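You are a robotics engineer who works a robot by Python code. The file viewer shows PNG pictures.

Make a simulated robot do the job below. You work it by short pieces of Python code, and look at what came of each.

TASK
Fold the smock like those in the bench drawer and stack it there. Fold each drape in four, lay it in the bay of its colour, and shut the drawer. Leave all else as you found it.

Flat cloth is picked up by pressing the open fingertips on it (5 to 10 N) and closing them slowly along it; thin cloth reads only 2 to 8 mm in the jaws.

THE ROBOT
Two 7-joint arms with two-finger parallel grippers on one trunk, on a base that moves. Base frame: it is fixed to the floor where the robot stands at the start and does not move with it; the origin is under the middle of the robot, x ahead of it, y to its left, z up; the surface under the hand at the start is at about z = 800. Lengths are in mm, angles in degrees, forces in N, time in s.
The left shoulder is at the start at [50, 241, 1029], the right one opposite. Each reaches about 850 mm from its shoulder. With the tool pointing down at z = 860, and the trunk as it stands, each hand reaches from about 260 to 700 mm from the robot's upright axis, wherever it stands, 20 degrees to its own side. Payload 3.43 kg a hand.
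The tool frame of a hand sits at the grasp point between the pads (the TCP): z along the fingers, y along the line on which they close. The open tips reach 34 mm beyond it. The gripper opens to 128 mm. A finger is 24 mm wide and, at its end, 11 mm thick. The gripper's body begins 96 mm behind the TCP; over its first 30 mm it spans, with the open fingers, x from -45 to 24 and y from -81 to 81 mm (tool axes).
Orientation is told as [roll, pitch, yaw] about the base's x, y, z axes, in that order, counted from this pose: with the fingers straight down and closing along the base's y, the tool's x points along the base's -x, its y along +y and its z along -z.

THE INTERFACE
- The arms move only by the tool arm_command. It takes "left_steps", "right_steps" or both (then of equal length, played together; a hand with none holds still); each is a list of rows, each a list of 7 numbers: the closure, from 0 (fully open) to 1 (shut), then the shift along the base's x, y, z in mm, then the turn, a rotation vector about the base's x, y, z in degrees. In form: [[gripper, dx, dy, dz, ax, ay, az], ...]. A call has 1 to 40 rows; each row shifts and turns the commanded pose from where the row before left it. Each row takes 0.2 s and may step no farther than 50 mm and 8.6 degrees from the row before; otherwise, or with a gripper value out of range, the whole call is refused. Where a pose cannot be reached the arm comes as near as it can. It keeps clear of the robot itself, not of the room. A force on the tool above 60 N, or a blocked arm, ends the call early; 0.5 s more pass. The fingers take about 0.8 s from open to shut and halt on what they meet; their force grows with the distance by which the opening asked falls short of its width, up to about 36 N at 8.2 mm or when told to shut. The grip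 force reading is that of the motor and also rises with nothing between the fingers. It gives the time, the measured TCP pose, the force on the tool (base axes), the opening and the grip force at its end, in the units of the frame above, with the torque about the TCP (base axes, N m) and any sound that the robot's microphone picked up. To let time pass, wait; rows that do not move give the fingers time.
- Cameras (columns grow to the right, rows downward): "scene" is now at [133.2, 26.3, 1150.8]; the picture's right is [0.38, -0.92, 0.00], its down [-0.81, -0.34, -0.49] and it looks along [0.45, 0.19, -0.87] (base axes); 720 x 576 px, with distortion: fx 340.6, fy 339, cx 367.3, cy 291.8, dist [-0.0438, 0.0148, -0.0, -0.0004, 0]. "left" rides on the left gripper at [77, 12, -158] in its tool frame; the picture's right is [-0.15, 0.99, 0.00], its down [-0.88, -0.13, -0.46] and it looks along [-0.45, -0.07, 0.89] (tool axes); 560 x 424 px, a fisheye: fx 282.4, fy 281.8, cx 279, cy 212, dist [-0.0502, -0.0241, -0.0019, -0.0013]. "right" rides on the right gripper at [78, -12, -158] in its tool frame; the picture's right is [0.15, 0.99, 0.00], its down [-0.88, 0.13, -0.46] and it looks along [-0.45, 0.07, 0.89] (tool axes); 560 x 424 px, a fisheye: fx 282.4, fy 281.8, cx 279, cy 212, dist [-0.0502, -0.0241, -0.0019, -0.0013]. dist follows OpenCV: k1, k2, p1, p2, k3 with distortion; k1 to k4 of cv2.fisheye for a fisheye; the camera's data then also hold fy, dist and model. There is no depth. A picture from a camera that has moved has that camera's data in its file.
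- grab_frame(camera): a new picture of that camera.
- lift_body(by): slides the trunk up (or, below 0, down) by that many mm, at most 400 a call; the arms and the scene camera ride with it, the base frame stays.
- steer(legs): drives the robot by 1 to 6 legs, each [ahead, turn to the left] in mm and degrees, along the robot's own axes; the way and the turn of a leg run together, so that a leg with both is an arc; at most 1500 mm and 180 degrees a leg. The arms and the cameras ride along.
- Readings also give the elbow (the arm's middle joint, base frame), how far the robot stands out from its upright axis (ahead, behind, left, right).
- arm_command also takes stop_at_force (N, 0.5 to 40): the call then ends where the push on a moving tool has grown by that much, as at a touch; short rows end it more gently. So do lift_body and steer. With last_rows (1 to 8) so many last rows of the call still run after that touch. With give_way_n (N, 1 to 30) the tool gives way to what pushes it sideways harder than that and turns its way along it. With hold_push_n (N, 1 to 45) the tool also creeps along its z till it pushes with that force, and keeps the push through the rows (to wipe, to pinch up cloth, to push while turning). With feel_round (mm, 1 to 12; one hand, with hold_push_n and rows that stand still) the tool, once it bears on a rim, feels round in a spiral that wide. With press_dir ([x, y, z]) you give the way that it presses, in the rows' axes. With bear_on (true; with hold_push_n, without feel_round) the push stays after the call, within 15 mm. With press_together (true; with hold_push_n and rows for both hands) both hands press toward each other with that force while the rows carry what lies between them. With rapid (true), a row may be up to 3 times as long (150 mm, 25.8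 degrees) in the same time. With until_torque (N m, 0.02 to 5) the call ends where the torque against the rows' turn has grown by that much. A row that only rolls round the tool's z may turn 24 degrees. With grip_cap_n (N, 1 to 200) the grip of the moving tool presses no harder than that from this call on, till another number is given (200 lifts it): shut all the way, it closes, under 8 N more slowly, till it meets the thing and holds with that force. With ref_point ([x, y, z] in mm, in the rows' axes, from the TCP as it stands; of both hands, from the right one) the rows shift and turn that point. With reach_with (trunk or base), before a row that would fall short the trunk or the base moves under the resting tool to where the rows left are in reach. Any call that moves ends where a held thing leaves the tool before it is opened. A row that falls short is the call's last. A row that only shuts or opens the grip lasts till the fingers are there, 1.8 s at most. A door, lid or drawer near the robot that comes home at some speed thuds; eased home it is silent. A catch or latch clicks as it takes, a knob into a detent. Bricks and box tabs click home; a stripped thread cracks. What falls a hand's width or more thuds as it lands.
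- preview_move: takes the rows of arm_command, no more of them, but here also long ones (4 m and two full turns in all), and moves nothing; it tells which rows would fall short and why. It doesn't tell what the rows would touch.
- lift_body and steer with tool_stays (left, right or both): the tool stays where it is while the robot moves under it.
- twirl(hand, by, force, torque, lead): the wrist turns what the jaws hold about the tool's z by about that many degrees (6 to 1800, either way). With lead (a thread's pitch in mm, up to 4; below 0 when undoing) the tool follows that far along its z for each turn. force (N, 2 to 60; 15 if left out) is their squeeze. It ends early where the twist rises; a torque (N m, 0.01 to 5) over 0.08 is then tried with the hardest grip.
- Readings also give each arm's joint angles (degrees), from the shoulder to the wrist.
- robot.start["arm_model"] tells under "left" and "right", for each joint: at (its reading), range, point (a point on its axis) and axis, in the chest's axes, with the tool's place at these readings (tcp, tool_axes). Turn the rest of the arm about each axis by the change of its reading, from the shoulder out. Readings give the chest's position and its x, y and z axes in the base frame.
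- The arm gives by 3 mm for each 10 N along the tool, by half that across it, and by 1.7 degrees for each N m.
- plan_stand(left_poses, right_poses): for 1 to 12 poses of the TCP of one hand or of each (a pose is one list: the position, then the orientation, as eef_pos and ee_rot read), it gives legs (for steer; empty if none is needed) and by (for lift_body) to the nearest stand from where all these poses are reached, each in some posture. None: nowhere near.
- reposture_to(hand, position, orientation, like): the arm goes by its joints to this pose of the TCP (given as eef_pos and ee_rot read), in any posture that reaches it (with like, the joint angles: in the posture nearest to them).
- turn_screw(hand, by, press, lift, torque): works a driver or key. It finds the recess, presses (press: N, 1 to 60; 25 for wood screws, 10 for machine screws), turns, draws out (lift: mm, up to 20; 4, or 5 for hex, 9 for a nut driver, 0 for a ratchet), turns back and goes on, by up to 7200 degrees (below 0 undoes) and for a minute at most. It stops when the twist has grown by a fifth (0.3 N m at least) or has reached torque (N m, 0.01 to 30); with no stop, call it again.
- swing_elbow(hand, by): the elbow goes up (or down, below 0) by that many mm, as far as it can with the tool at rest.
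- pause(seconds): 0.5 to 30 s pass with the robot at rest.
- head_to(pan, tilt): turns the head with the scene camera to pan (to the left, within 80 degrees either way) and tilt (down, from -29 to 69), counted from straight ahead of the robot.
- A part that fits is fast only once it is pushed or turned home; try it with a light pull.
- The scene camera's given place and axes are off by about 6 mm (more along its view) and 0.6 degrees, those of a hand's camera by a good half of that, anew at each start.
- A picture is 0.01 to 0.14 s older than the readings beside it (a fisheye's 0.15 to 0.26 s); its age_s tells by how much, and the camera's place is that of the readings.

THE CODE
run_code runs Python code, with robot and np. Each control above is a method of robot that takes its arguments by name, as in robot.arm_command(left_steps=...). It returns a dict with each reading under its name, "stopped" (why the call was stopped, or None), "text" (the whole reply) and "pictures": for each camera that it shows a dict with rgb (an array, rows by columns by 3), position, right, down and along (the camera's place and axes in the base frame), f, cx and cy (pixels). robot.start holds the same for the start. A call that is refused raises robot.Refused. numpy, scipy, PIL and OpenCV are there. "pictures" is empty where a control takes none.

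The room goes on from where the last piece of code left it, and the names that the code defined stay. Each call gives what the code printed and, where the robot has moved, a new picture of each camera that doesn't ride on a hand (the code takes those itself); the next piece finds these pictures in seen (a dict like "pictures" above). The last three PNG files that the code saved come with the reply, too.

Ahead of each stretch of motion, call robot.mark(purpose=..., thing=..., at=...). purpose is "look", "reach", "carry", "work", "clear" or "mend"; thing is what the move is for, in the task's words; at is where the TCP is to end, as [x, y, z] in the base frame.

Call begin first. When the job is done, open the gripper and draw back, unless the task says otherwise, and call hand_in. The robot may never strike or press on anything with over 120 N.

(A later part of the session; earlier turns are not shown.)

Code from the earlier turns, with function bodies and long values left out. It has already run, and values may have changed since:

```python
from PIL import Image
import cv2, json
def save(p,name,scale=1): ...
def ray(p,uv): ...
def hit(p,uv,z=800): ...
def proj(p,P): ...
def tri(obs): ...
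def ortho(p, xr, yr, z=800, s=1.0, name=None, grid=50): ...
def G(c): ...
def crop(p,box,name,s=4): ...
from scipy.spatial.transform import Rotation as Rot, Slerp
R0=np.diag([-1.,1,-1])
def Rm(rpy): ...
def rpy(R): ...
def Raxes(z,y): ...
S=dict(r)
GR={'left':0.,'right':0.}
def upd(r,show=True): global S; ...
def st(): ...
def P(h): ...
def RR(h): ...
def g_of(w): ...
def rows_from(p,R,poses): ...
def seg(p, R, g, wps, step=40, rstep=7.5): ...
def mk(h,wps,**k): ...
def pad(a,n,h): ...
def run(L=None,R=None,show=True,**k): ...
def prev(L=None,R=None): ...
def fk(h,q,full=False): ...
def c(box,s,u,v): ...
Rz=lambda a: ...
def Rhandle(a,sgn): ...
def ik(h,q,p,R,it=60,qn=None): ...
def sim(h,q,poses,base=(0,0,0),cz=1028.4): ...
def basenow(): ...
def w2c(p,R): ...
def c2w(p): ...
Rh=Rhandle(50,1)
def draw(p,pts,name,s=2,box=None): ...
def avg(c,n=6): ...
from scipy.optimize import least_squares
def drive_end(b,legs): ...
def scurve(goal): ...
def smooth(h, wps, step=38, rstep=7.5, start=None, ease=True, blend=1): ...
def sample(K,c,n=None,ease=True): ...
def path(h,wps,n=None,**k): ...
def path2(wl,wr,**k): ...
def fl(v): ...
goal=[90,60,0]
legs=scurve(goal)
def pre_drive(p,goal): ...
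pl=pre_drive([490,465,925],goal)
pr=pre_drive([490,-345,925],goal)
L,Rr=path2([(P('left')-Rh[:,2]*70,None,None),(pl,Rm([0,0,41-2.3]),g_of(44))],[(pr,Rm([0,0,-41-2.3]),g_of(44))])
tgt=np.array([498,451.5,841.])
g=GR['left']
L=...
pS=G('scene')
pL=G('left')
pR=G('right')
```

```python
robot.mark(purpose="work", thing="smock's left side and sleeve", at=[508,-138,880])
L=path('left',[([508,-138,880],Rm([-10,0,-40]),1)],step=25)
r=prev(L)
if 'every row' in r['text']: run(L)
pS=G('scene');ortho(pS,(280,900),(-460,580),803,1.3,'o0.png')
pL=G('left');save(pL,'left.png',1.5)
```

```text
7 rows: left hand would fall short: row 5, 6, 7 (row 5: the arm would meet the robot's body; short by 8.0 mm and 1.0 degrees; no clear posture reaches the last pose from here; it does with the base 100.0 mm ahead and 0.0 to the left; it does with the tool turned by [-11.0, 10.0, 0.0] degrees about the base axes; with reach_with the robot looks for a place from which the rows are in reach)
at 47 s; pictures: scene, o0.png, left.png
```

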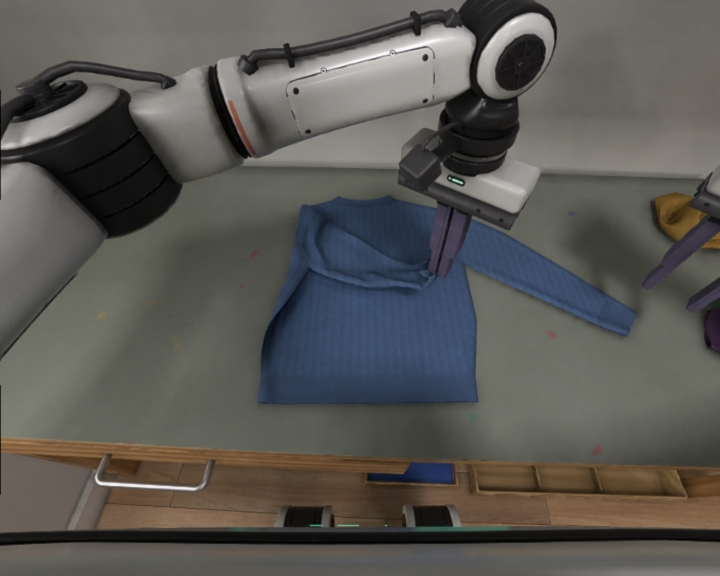

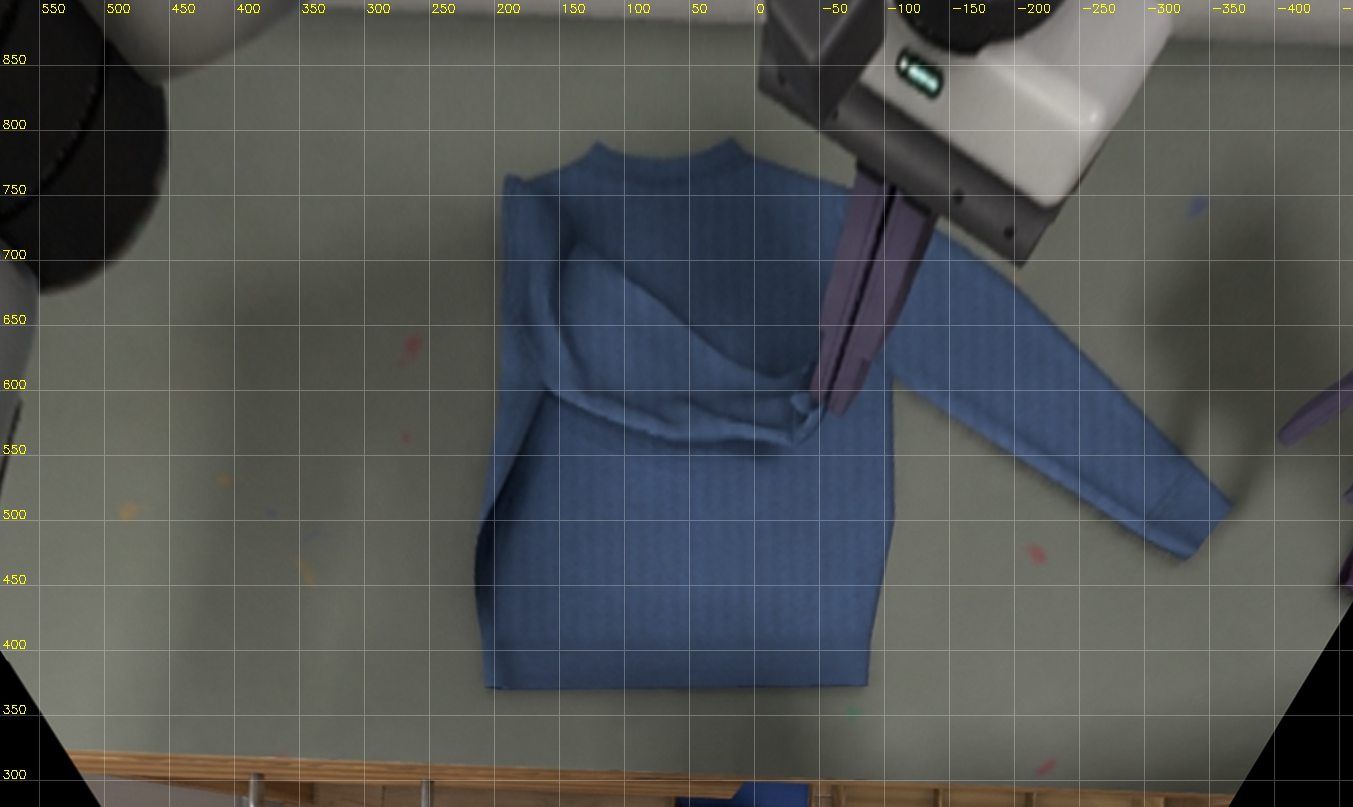

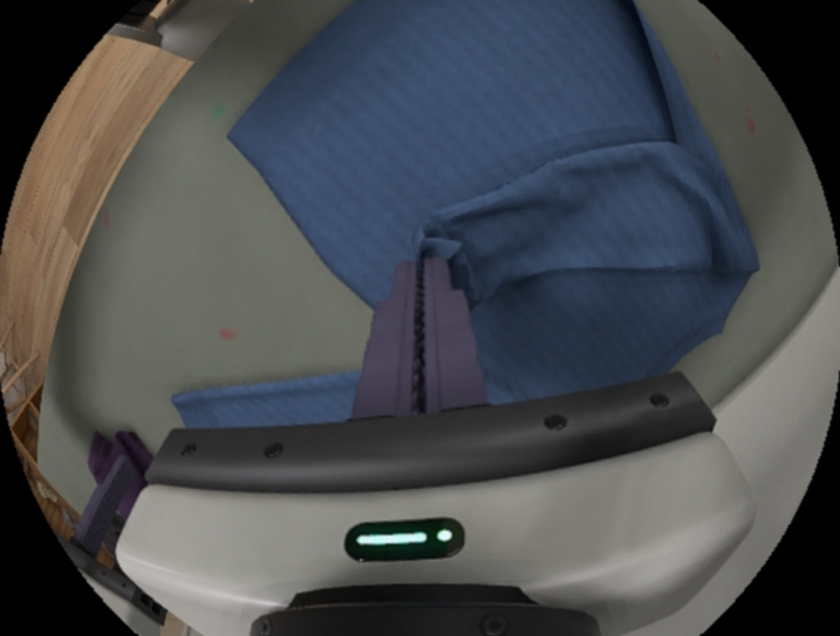

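```python
def Rt(yaw,tx=0,ty=0):
    # fingers lean toward +x by tx degrees and toward +y by ty degrees
    return Rot.from_rotvec([ty,-tx,0],degrees=True).as_matrix()@Rz(yaw)@R0
def T(tip,R,g=None): return (np.array(tip,float)-34*R[:,2],R,g)
def tip(h): return P(h)+34*RR(h)[:,2]
def view(name='o0.png',xr=(280,900),yr=(-460,580),s=1.3,z=805):
    global pS
    pS=G('scene');ortho(pS,xr,yr,z,s,name)
for ty in (-20,-26,-32):
    L=path('left',[T([510,-140,850],Rt(-40,0,ty),1)],step=25)
    r=prev(L)
    if 'every row' in r['text']: run(L);break
view()
pL=G('left');save(pL,'left.png',1.5)
```

```text
7 rows: every row is in reach
t 48.4 stopped None base [88.0, 60.3, 0.3] chest [89.6, 61.5, 1129.7]
  left [509.5, -130.6, 882.0] [-15.4, -12.4, -38.3] F [-0.2, -0.3, 0.2] w 2.4 g 33.7 q [78.5, -8.0, -80.3, 73.6, 79.4, -78.1, 39.5] elb [437.0, 241.2, 1074.4]
  right [489.3, -342.9, 925.8] [0.3, 0.1, -41.3] F [0.2, 1.1, 0.7] w 44.1 g 0.1 q [89.9, 78.4, -83.8, 109.0, -88.0, 95.4, -107.9] elb [222.2, -483.0, 1130.5]
  > left joints allow a turn about the tool's z of: [210.0, -130.0]
at 49 s; pictures: scene, o0.png, left.png
```

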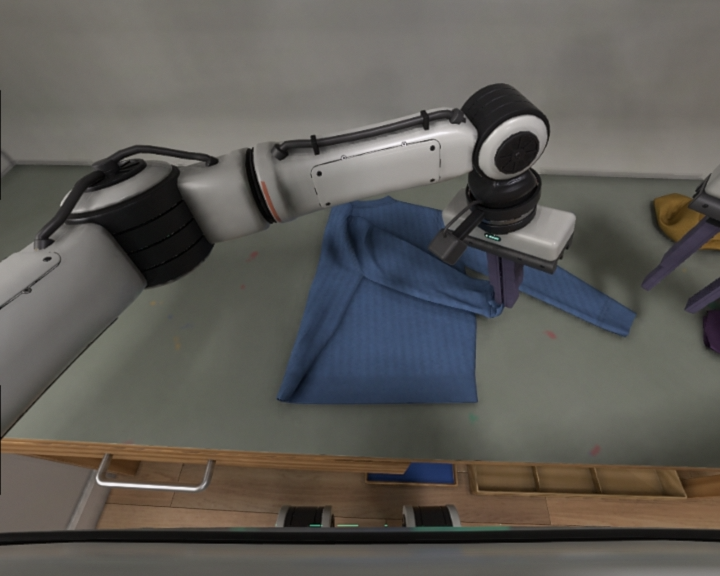

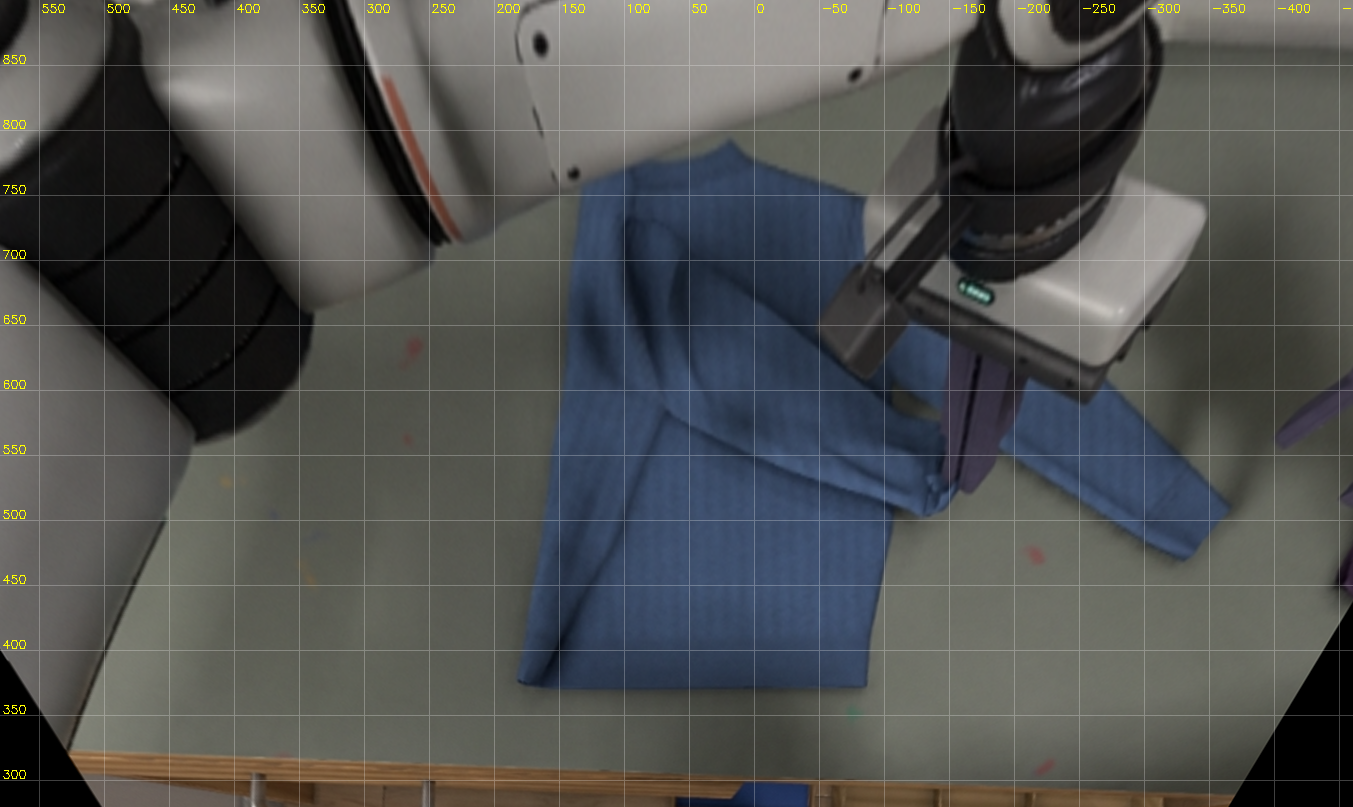

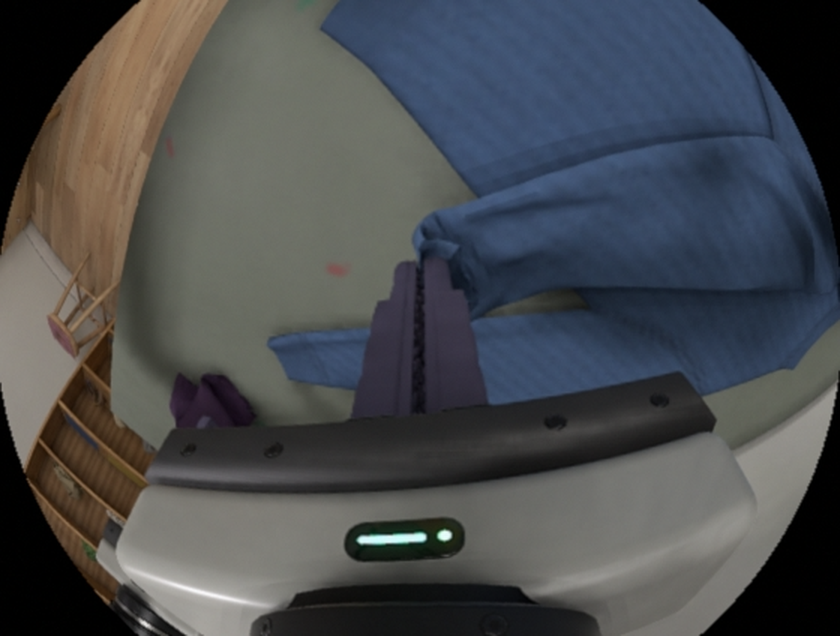

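```python
robot.mark(purpose="work", thing="smock's left sleeve", at=[412,82,850])
for yw in (80,65):
    L=path('left',[T([515,-90,895],Rt(-25,0,-14),1),T([505,20,925],Rt(15,0,-3),1),T([470,100,905],Rt(50),1),T([430,92,850],Rt(yw-5),1),T([410,82,818],Rt(yw),1)],step=30)
    r=prev(L)
    if 'every row' in r['text']: run(L);break
view()
pL=G('left');save(pL,'left.png',1.5)
pR=G('right');save(pR,'right.png',1.5)
```

```text
20 rows: every row is in reach
t 53.1 stopped None base [88.0, 60.3, 0.3] chest [90.9, 61.0, 1126.6]
  left [410.6, 82.3, 853.4] [-0.1, 0.1, 79.8] F [0.2, 1.1, 1.0] w 2.3 g 33.4 q [59.3, 14.7, -69.2, 117.6, 67.4, -113.0, 172.4] elb [405.1, 361.1, 975.5]
  right [489.3, -342.9, 925.8] [0.3, 0.1, -41.3] F [0.4, -0.7, -0.2] w 44.1 g 0.1 q [90.1, 78.3, -83.6, 109.0, -87.8, 95.8, -107.9] elb [220.9, -478.3, 1128.6]
  > left joints allow a turn about the tool's z of: [350.0, 0.0]
at 53 s; pictures: scene, o0.png, left.png, right.png
```

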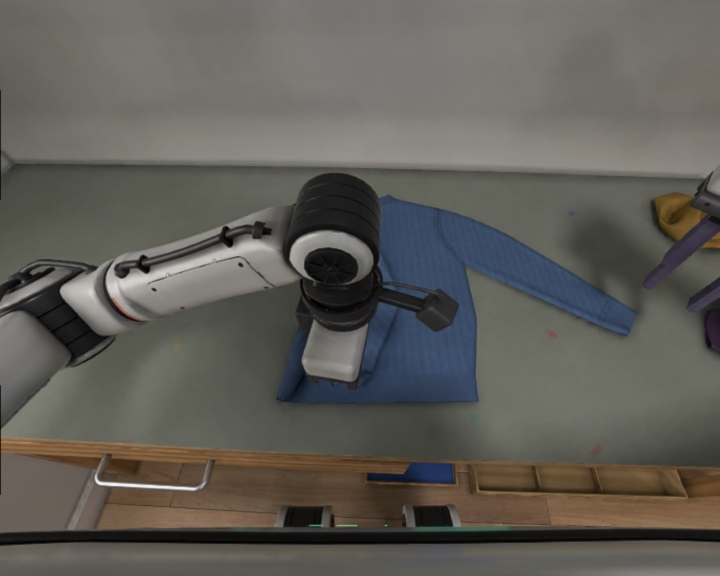

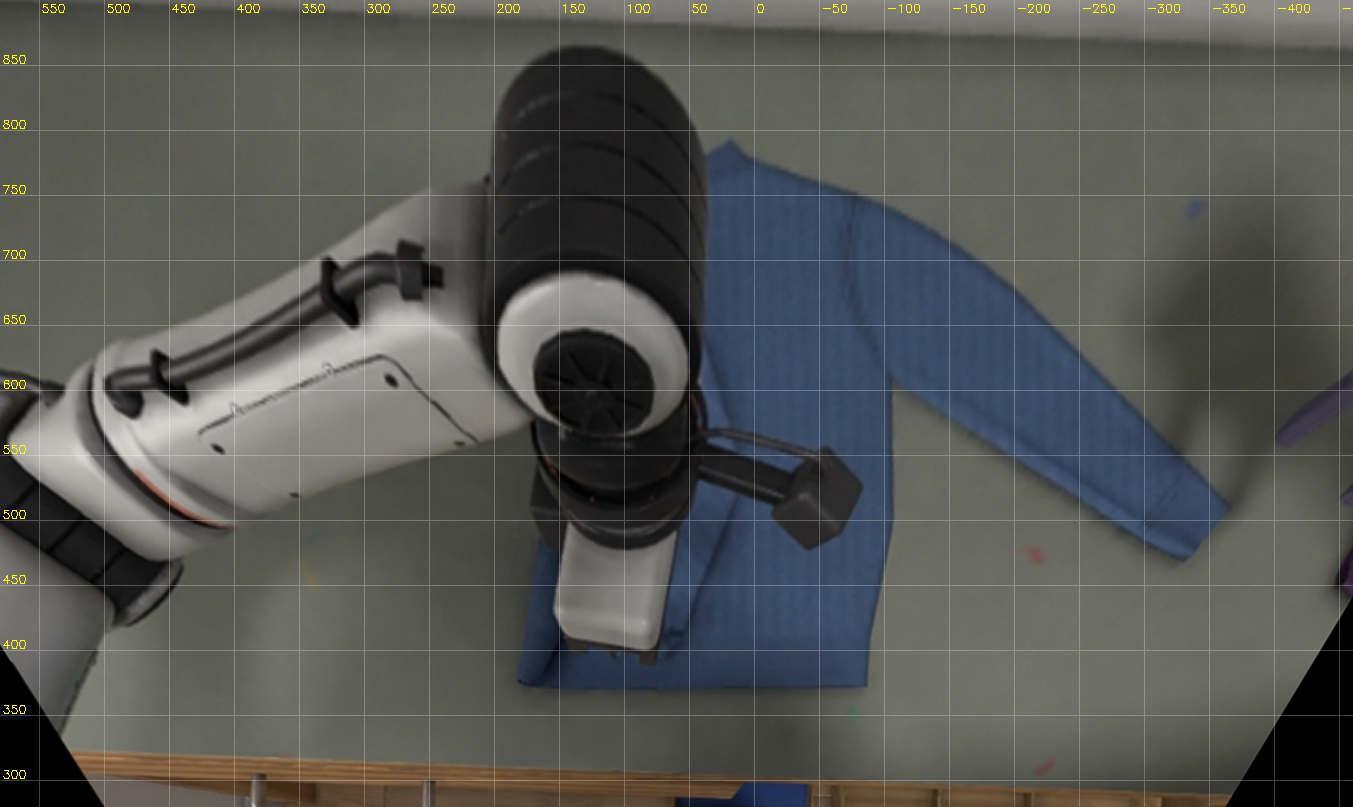

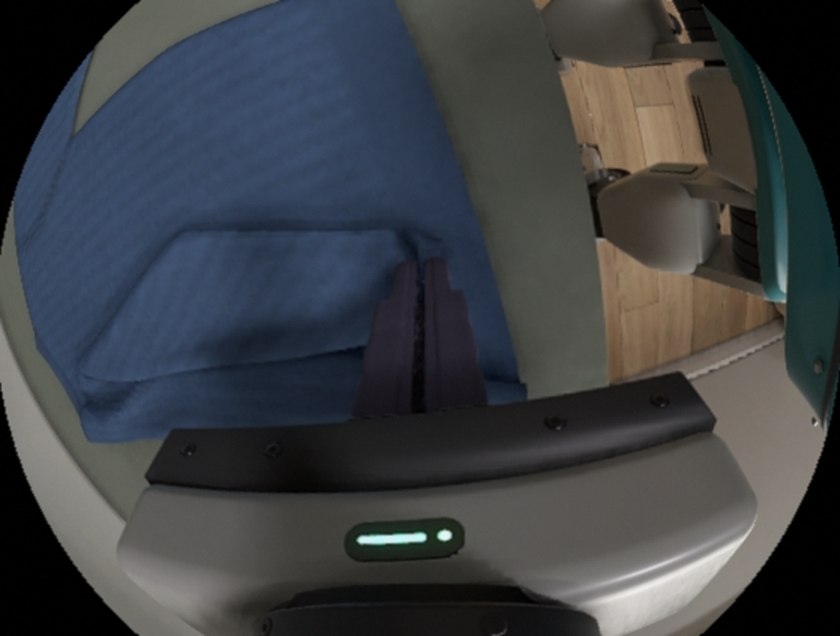

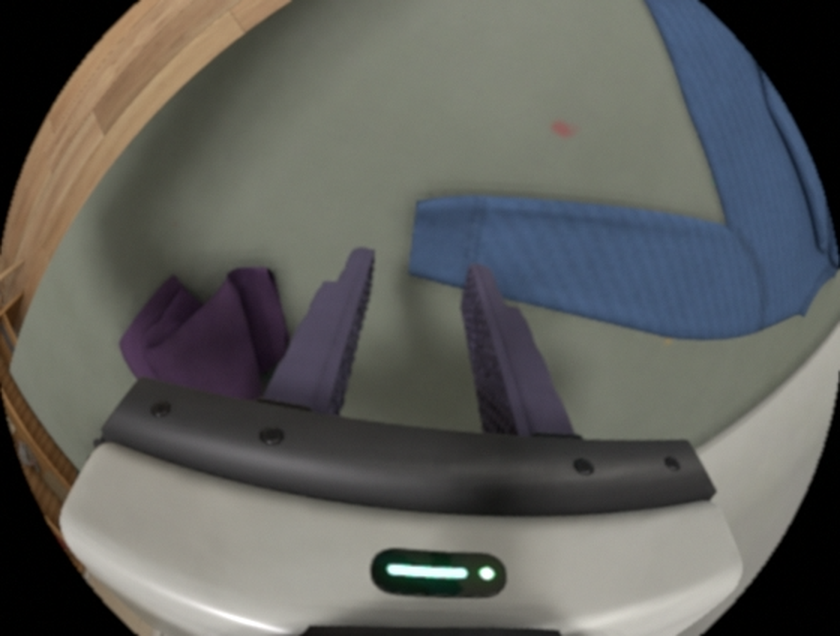

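```python
pR=G('right');print(hit(pR,[(417/1.5,201/1.5),(410/1.5,274/1.5)],803))
robot.mark(purpose="clear", thing="smock's left cuff", at=[420,270,910])
run([[g_of(26),0,0,-2,0,0,0]],show=False)
L,Rr=path2([(P('left')+[0,0,35],None,None),([420,270,910],Rt(10),g_of(36))],[([504,-333,862],Rt(-42),g_of(36))])
run(L,Rr)
view()
pR=G('right');save(pR,'right.png',1.5)
```

```text
[[ 471.27918426 -332.36292055  803.        ]
 [ 513.47096531 -365.65071912  803.        ]]
t 57.3 stopped None base [88.0, 60.3, 0.3] chest [89.7, 61.2, 1127.5]
  left [423.3, 271.2, 911.5] [0.0, -0.4, 10.1] F [-0.2, 0.7, 0.1] w 36.1 g 0.0 q [77.4, 56.4, -71.4, 132.0, 89.9, -100.7, 84.6] elb [322.7, 551.1, 1091.6]
  right [504.5, -335.1, 861.1] [-0.1, 0.1, -42.0] F [-0.6, -0.5, 1.0] w 35.9 g 0.1 q [83.1, 74.9, -87.5, 106.4, -92.9, 86.6, -106.4] elb [235.2, -474.4, 1116.0]
  > left joints allow a turn about the tool's z of: [250.0, -80.0]
  > right joints allow a turn about the tool's z of: [270.0, -60.0]
at 57 s; pictures: scene, o0.png, right.png
```

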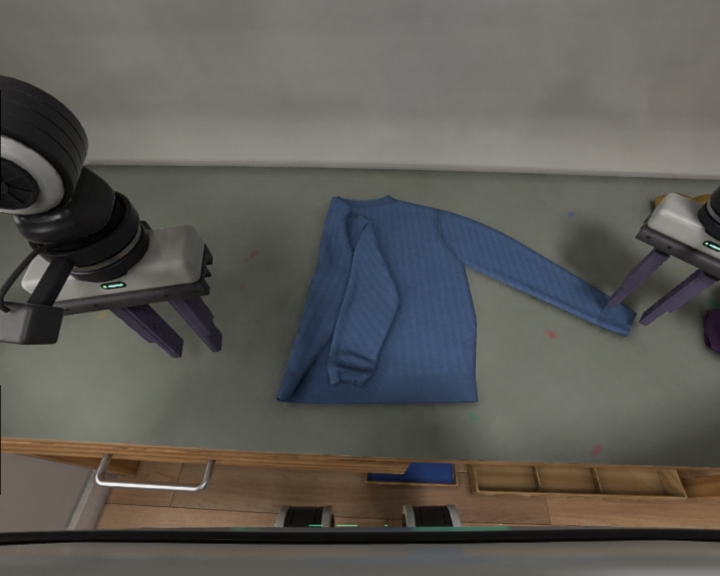

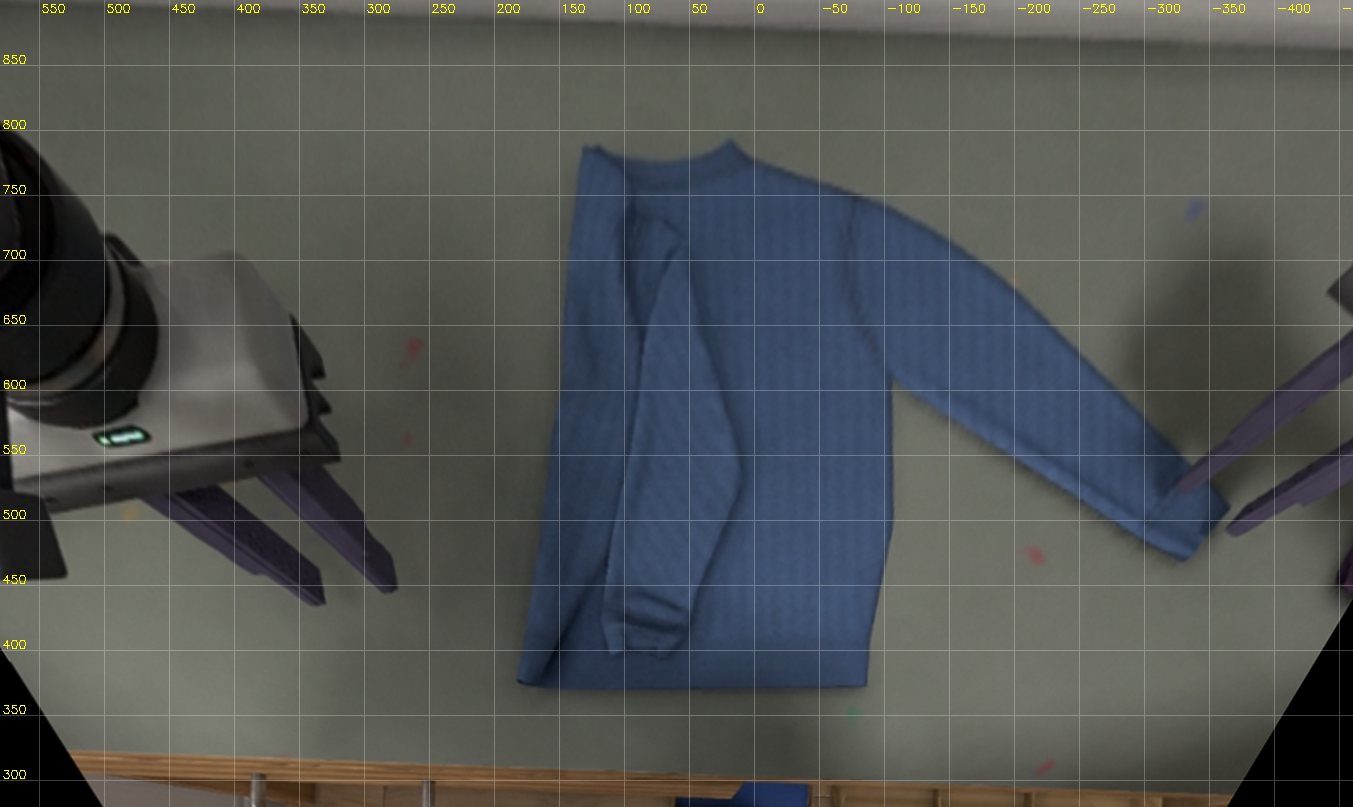

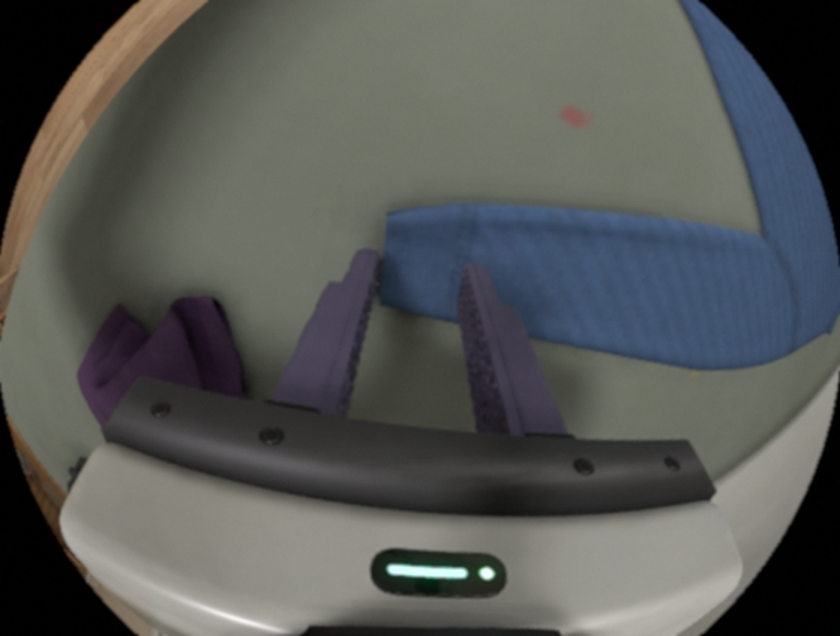

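```python
def pinch(hands,push=7,nclose=6,settle=3,show=True):
    if isinstance(hands,str): hands=[hands]
    a={}
    for h in hands:
        g=GR[h]; a['L' if h=='left' else 'R']=[[g,0,0,0,0,0,0]]*settle+[[g+(1-g)*(i+1)/nclose,0,0,0,0,0,0] for i in range(nclose)]+[[1,0,0,0,0,0,0]]
    return run(**a,hold_push_n=push,show=show)
robot.mark(purpose="reach", thing="smock's right cuff", at=[507.5,-328,837])
run(R=path('right',[([507.5,-328,840],Rt(-40),None)],step=20),show=False)
pinch('right',settle=5)
pR=G('right');save(pR,'r1.png',1.5)
if S['right_width']>1.2:
    robot.mark(purpose="work", thing="smock's right side and sleeve", at=[522,240,882])
    Rr=path('right',[([511,-318,865],None,1),([525,-248,915],Rt(-30),1),([545,-98,945],Rt(-8),1),([548,42,945],Rt(15,0,4),1),([540,160,925],Rt(32,0,13),1),T([522,248,850],Rt(40,0,21),1)],step=30)
    r=prev(R=Rr)
    if 'every row' in r['text']: run(R=Rr)
view()
pR=G('right');save(pR,'right.png',1.5)
```

```text
t 62.5 stopped None base [88.0, 60.3, 0.3] chest [89.3, 61.6, 1127.4]
  left [423.3, 271.5, 912.6] [0.0, -0.4, 10.1] F [0.1, 0.5, 0.2] w 36.1 g 0.0 q [77.4, 56.4, -71.4, 132.0, 89.9, -100.7, 84.4] elb [322.2, 548.3, 1091.9]
  right [508.6, -326.8, 836.9] [0.0, -0.3, -40.0] F [0.6, -0.9, 6.4] w 2.2 g 34.8 q [80.2, 73.3, -88.6, 106.1, -95.3, 83.0, -106.9] elb [248.6, -472.0, 1110.3]
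  > right joints allow a turn about the tool's z of: [280.0, -60.0]
23 rows: every row is in reach
t 67.5 stopped None base [88.0, 60.3, 0.3] chest [89.1, 60.3, 1129.9]
  left [423.6, 271.2, 912.6] [0.0, -0.3, 10.1] F [0.6, 0.6, 0.0] w 36.1 g 0.1 q [77.0, 56.5, -71.6, 132.0, 89.4, -100.4, 84.4] elb [321.6, 548.4, 1094.4]
  right [519.5, 234.4, 878.0] [16.8, -13.0, 38.2] F [1.1, -1.3, -0.1] w 2.3 g 34.5 q [80.5, -3.6, -84.3, 76.2, -96.2, 73.2, -141.7] elb [444.0, -141.9, 1083.0]
  > right joints allow a turn about the tool's z of: [320.0, -30.0]
at 68 s; pictures: scene, r1.png, o0.png, right.png
```

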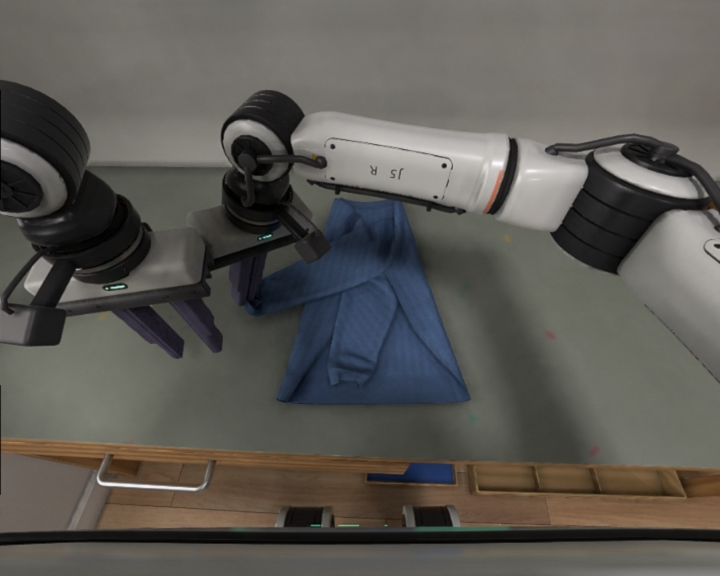

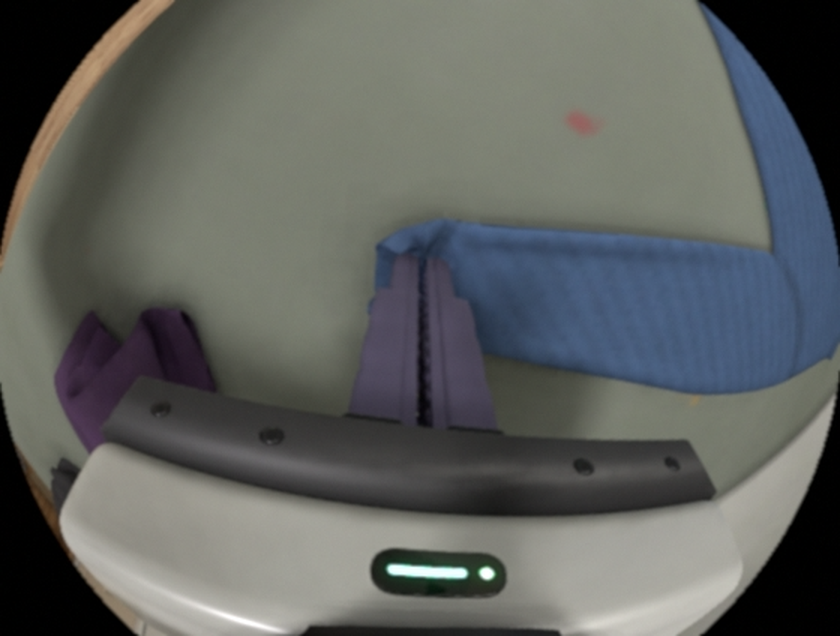

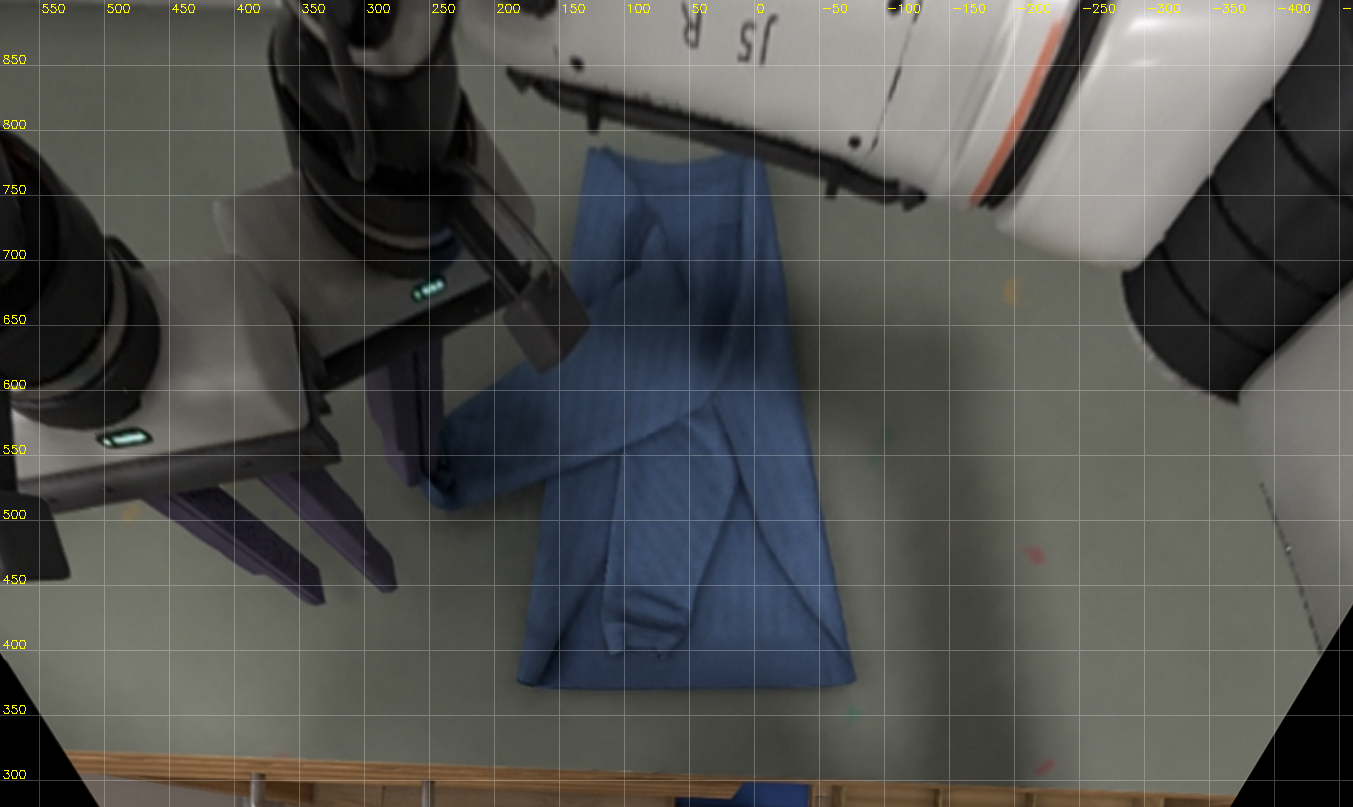

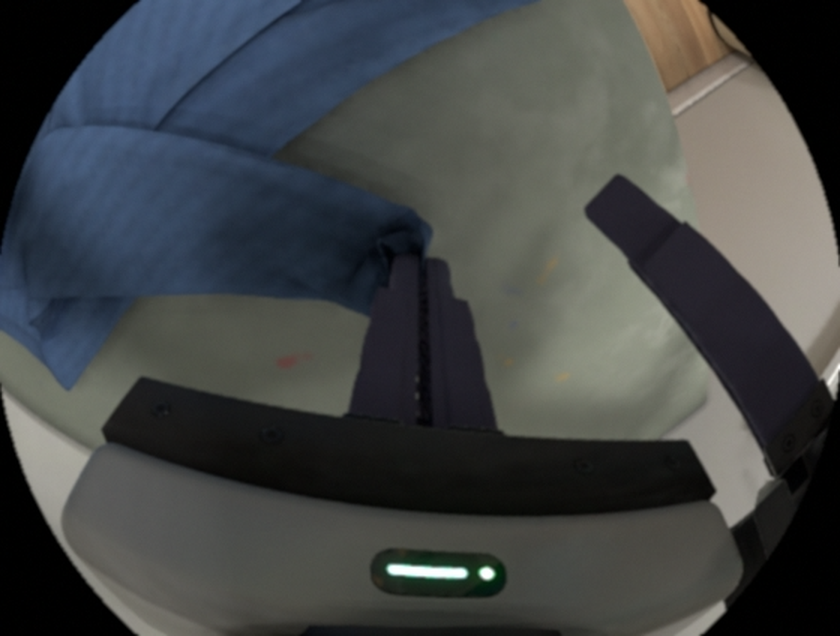

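```python
robot.mark(purpose="work", thing="smock's right sleeve", at=[412,35,853])
Rr=path('right',[T([525,200,895],Rt(25,0,14),1),T([515,95,928],Rt(-15,0,3),1),T([472,15,905],Rt(-50),1),T([430,25,852],Rt(-72),1),T([408,35,819],Rt(-78),1)],step=30)
r=prev(R=Rr)
if 'every row' in r['text']:
    run(R=Rr)
    if not S['stopped']:
        robot.mark(purpose="clear", thing="smock's right cuff", at=[420,-170,910])
        run(R=[[g_of(26),0,0,-2,0,0,0]],show=False)
        run(R=path('right',[(P('right')+[0,0,35],None,None),([420,-170,910],Rt(-10),g_of(36))]))
view(xr=(320,850),yr=(-250,350),s=2)
pL=G('left');save(pL,'left.png',2)
pR=G('right');save(pR,'right.png',2)
```

```text
19 rows: every row is in reach
t 72.0 stopped None base [88.0, 60.3, 0.3] chest [89.1, 60.2, 1129.9]
  left [423.6, 271.2, 912.6] [0.0, -0.3, 10.1] F [-0.1, -0.2, 0.2] w 36.1 g 0.1 q [77.0, 56.5, -71.6, 132.0, 89.4, -100.4, 84.3] elb [321.6, 548.4, 1094.4]
  right [410.1, 36.7, 852.4] [-0.6, 0.0, -78.0] F [0.1, -1.0, 0.4] w 2.2 g 34.1 q [83.2, 18.9, -91.8, 117.3, -97.0, 89.5, -3.5] elb [434.7, -263.5, 1094.0]
  > right joints allow a turn about the tool's z of: [180.0, -170.0]
t 75.7 stopped None base [88.0, 60.3, 0.3] chest [89.1, 60.3, 1129.9]
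  left [423.6, 271.3, 912.6] [0.0, -0.3, 10.1] F [0.3, 0.7, 0.2] w 36.1 g 0.0 q [77.0, 56.5, -71.6, 132.0, 89.4, -100.4, 84.4] elb [321.6, 548.4, 1094.4]
  right [418.1, -169.5, 909.7] [0.5, -0.2, -9.8] F [-0.2, -0.2, -0.4] w 35.5 g 0.2 q [86.8, 62.8, -82.9, 133.6, -88.3, 93.5, -99.4] elb [297.5, -445.6, 1124.8]
  > right joints allow a turn about the tool's z of: [270.0, -70.0]
at 76 s; pictures: scene, o0.png, left.png, right.png
```

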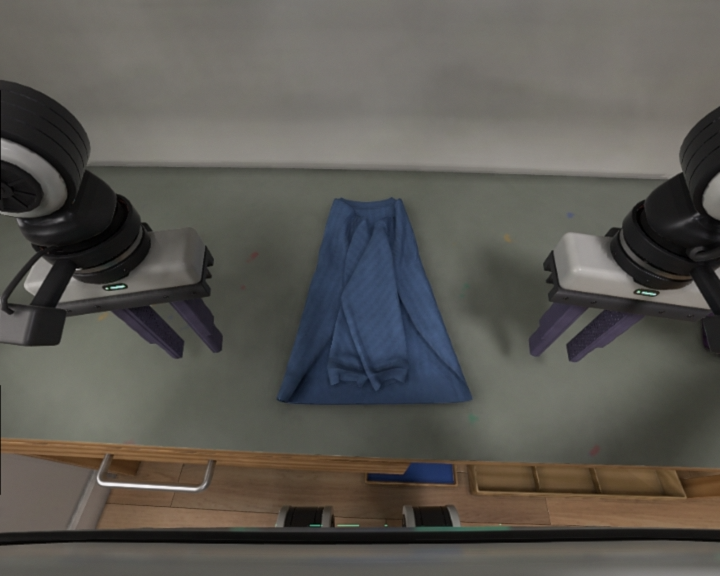

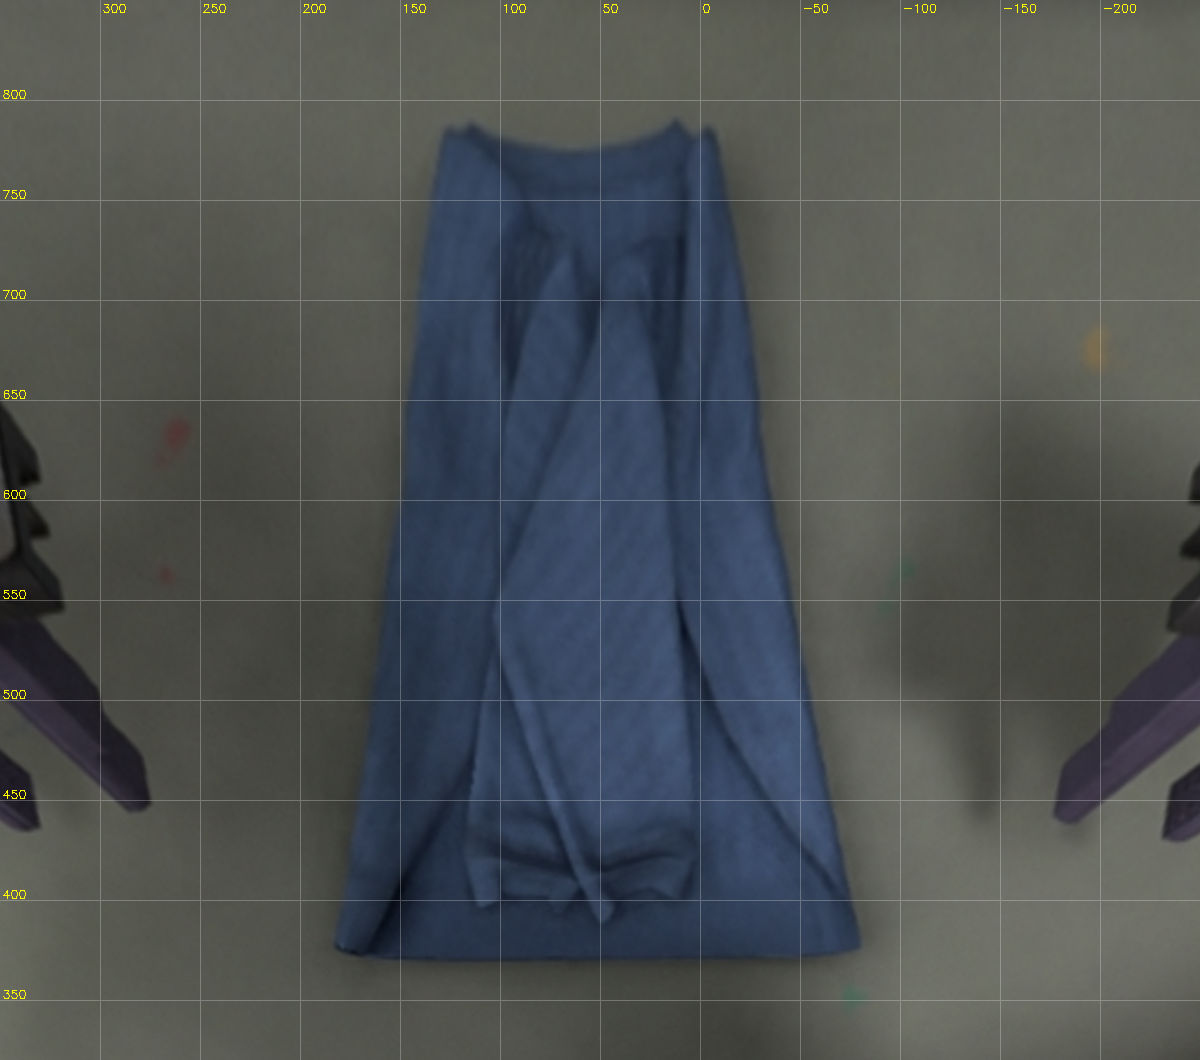

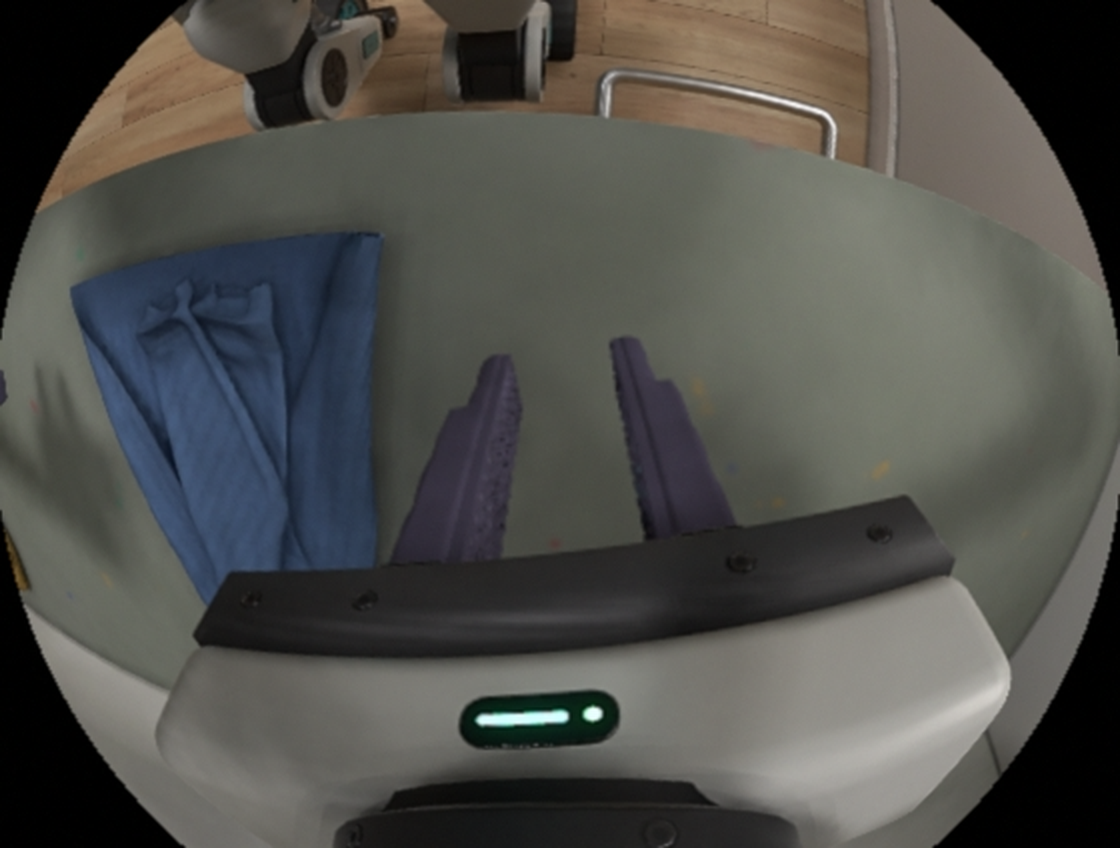

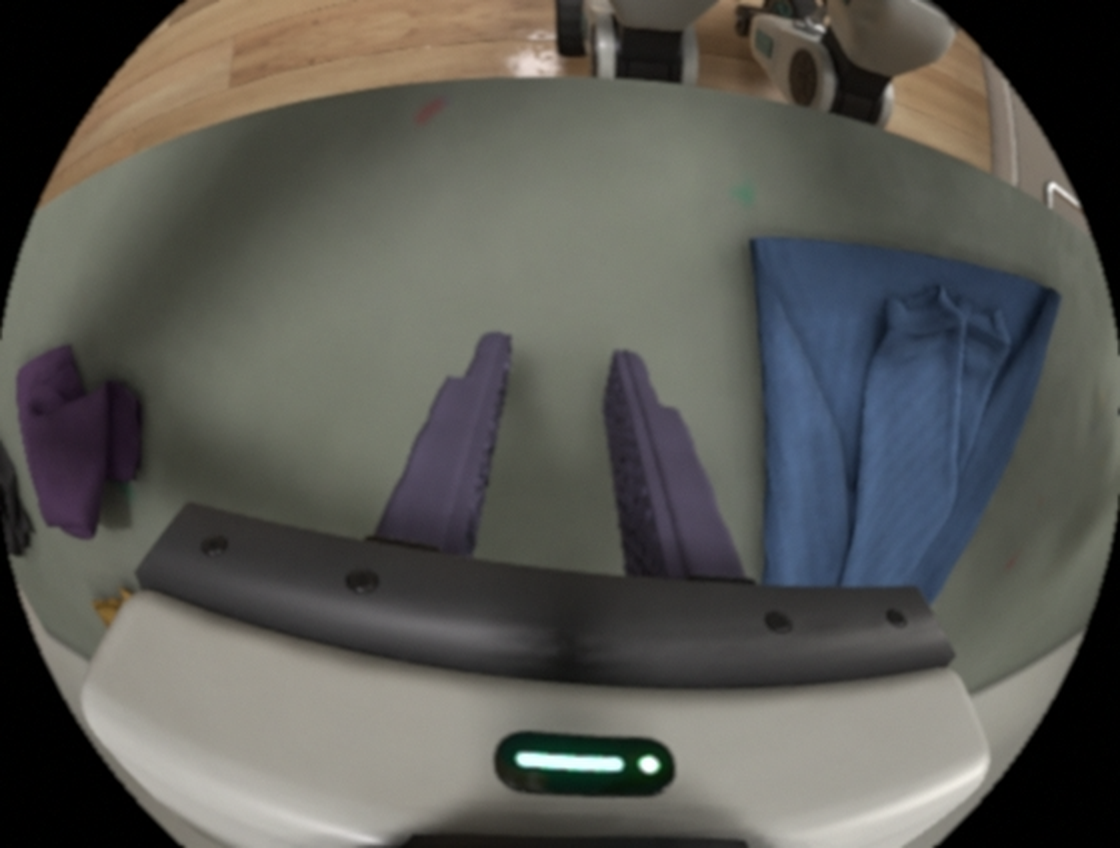

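```python
def enh(p,box,name,s=8,lo=None,hi=None,pts=None):
    im=Image.fromarray(p['rgb']).crop(box); im=im.resize((im.width*s,im.height*s),Image.BICUBIC)
    a=np.array(im).astype(float)
    lo=np.percentile(a,0.5) if lo is None else lo; hi=np.percentile(a,99) if hi is None else hi
    a=np.clip((a-lo)/(hi-lo)*255,0,255).astype(np.uint8)
    if pts is not None:
        for u,v in proj(p,pts): cv2.circle(a,(int((u+.5-box[0])*s),int((v+.5-box[1])*s)),4,(255,0,0),-1)
    if name: Image.fromarray(a).save(name)
    return a
def px(box,s,u,v): return (box[0]+u/s-0.5,box[1]+v/s-0.5)
pS=avg('scene',3);pL=avg('left',3);pR=avg('right',3)
enh(pS,(265,330,485,420),'c0.png',6)
enh(pL,(120,100,220,190),'c1.png',9)
enh(pR,(360,100,460,190),'c2.png',9)
```

```text
at 76 s; pictures: c0.png, c1.png, c2.png
```

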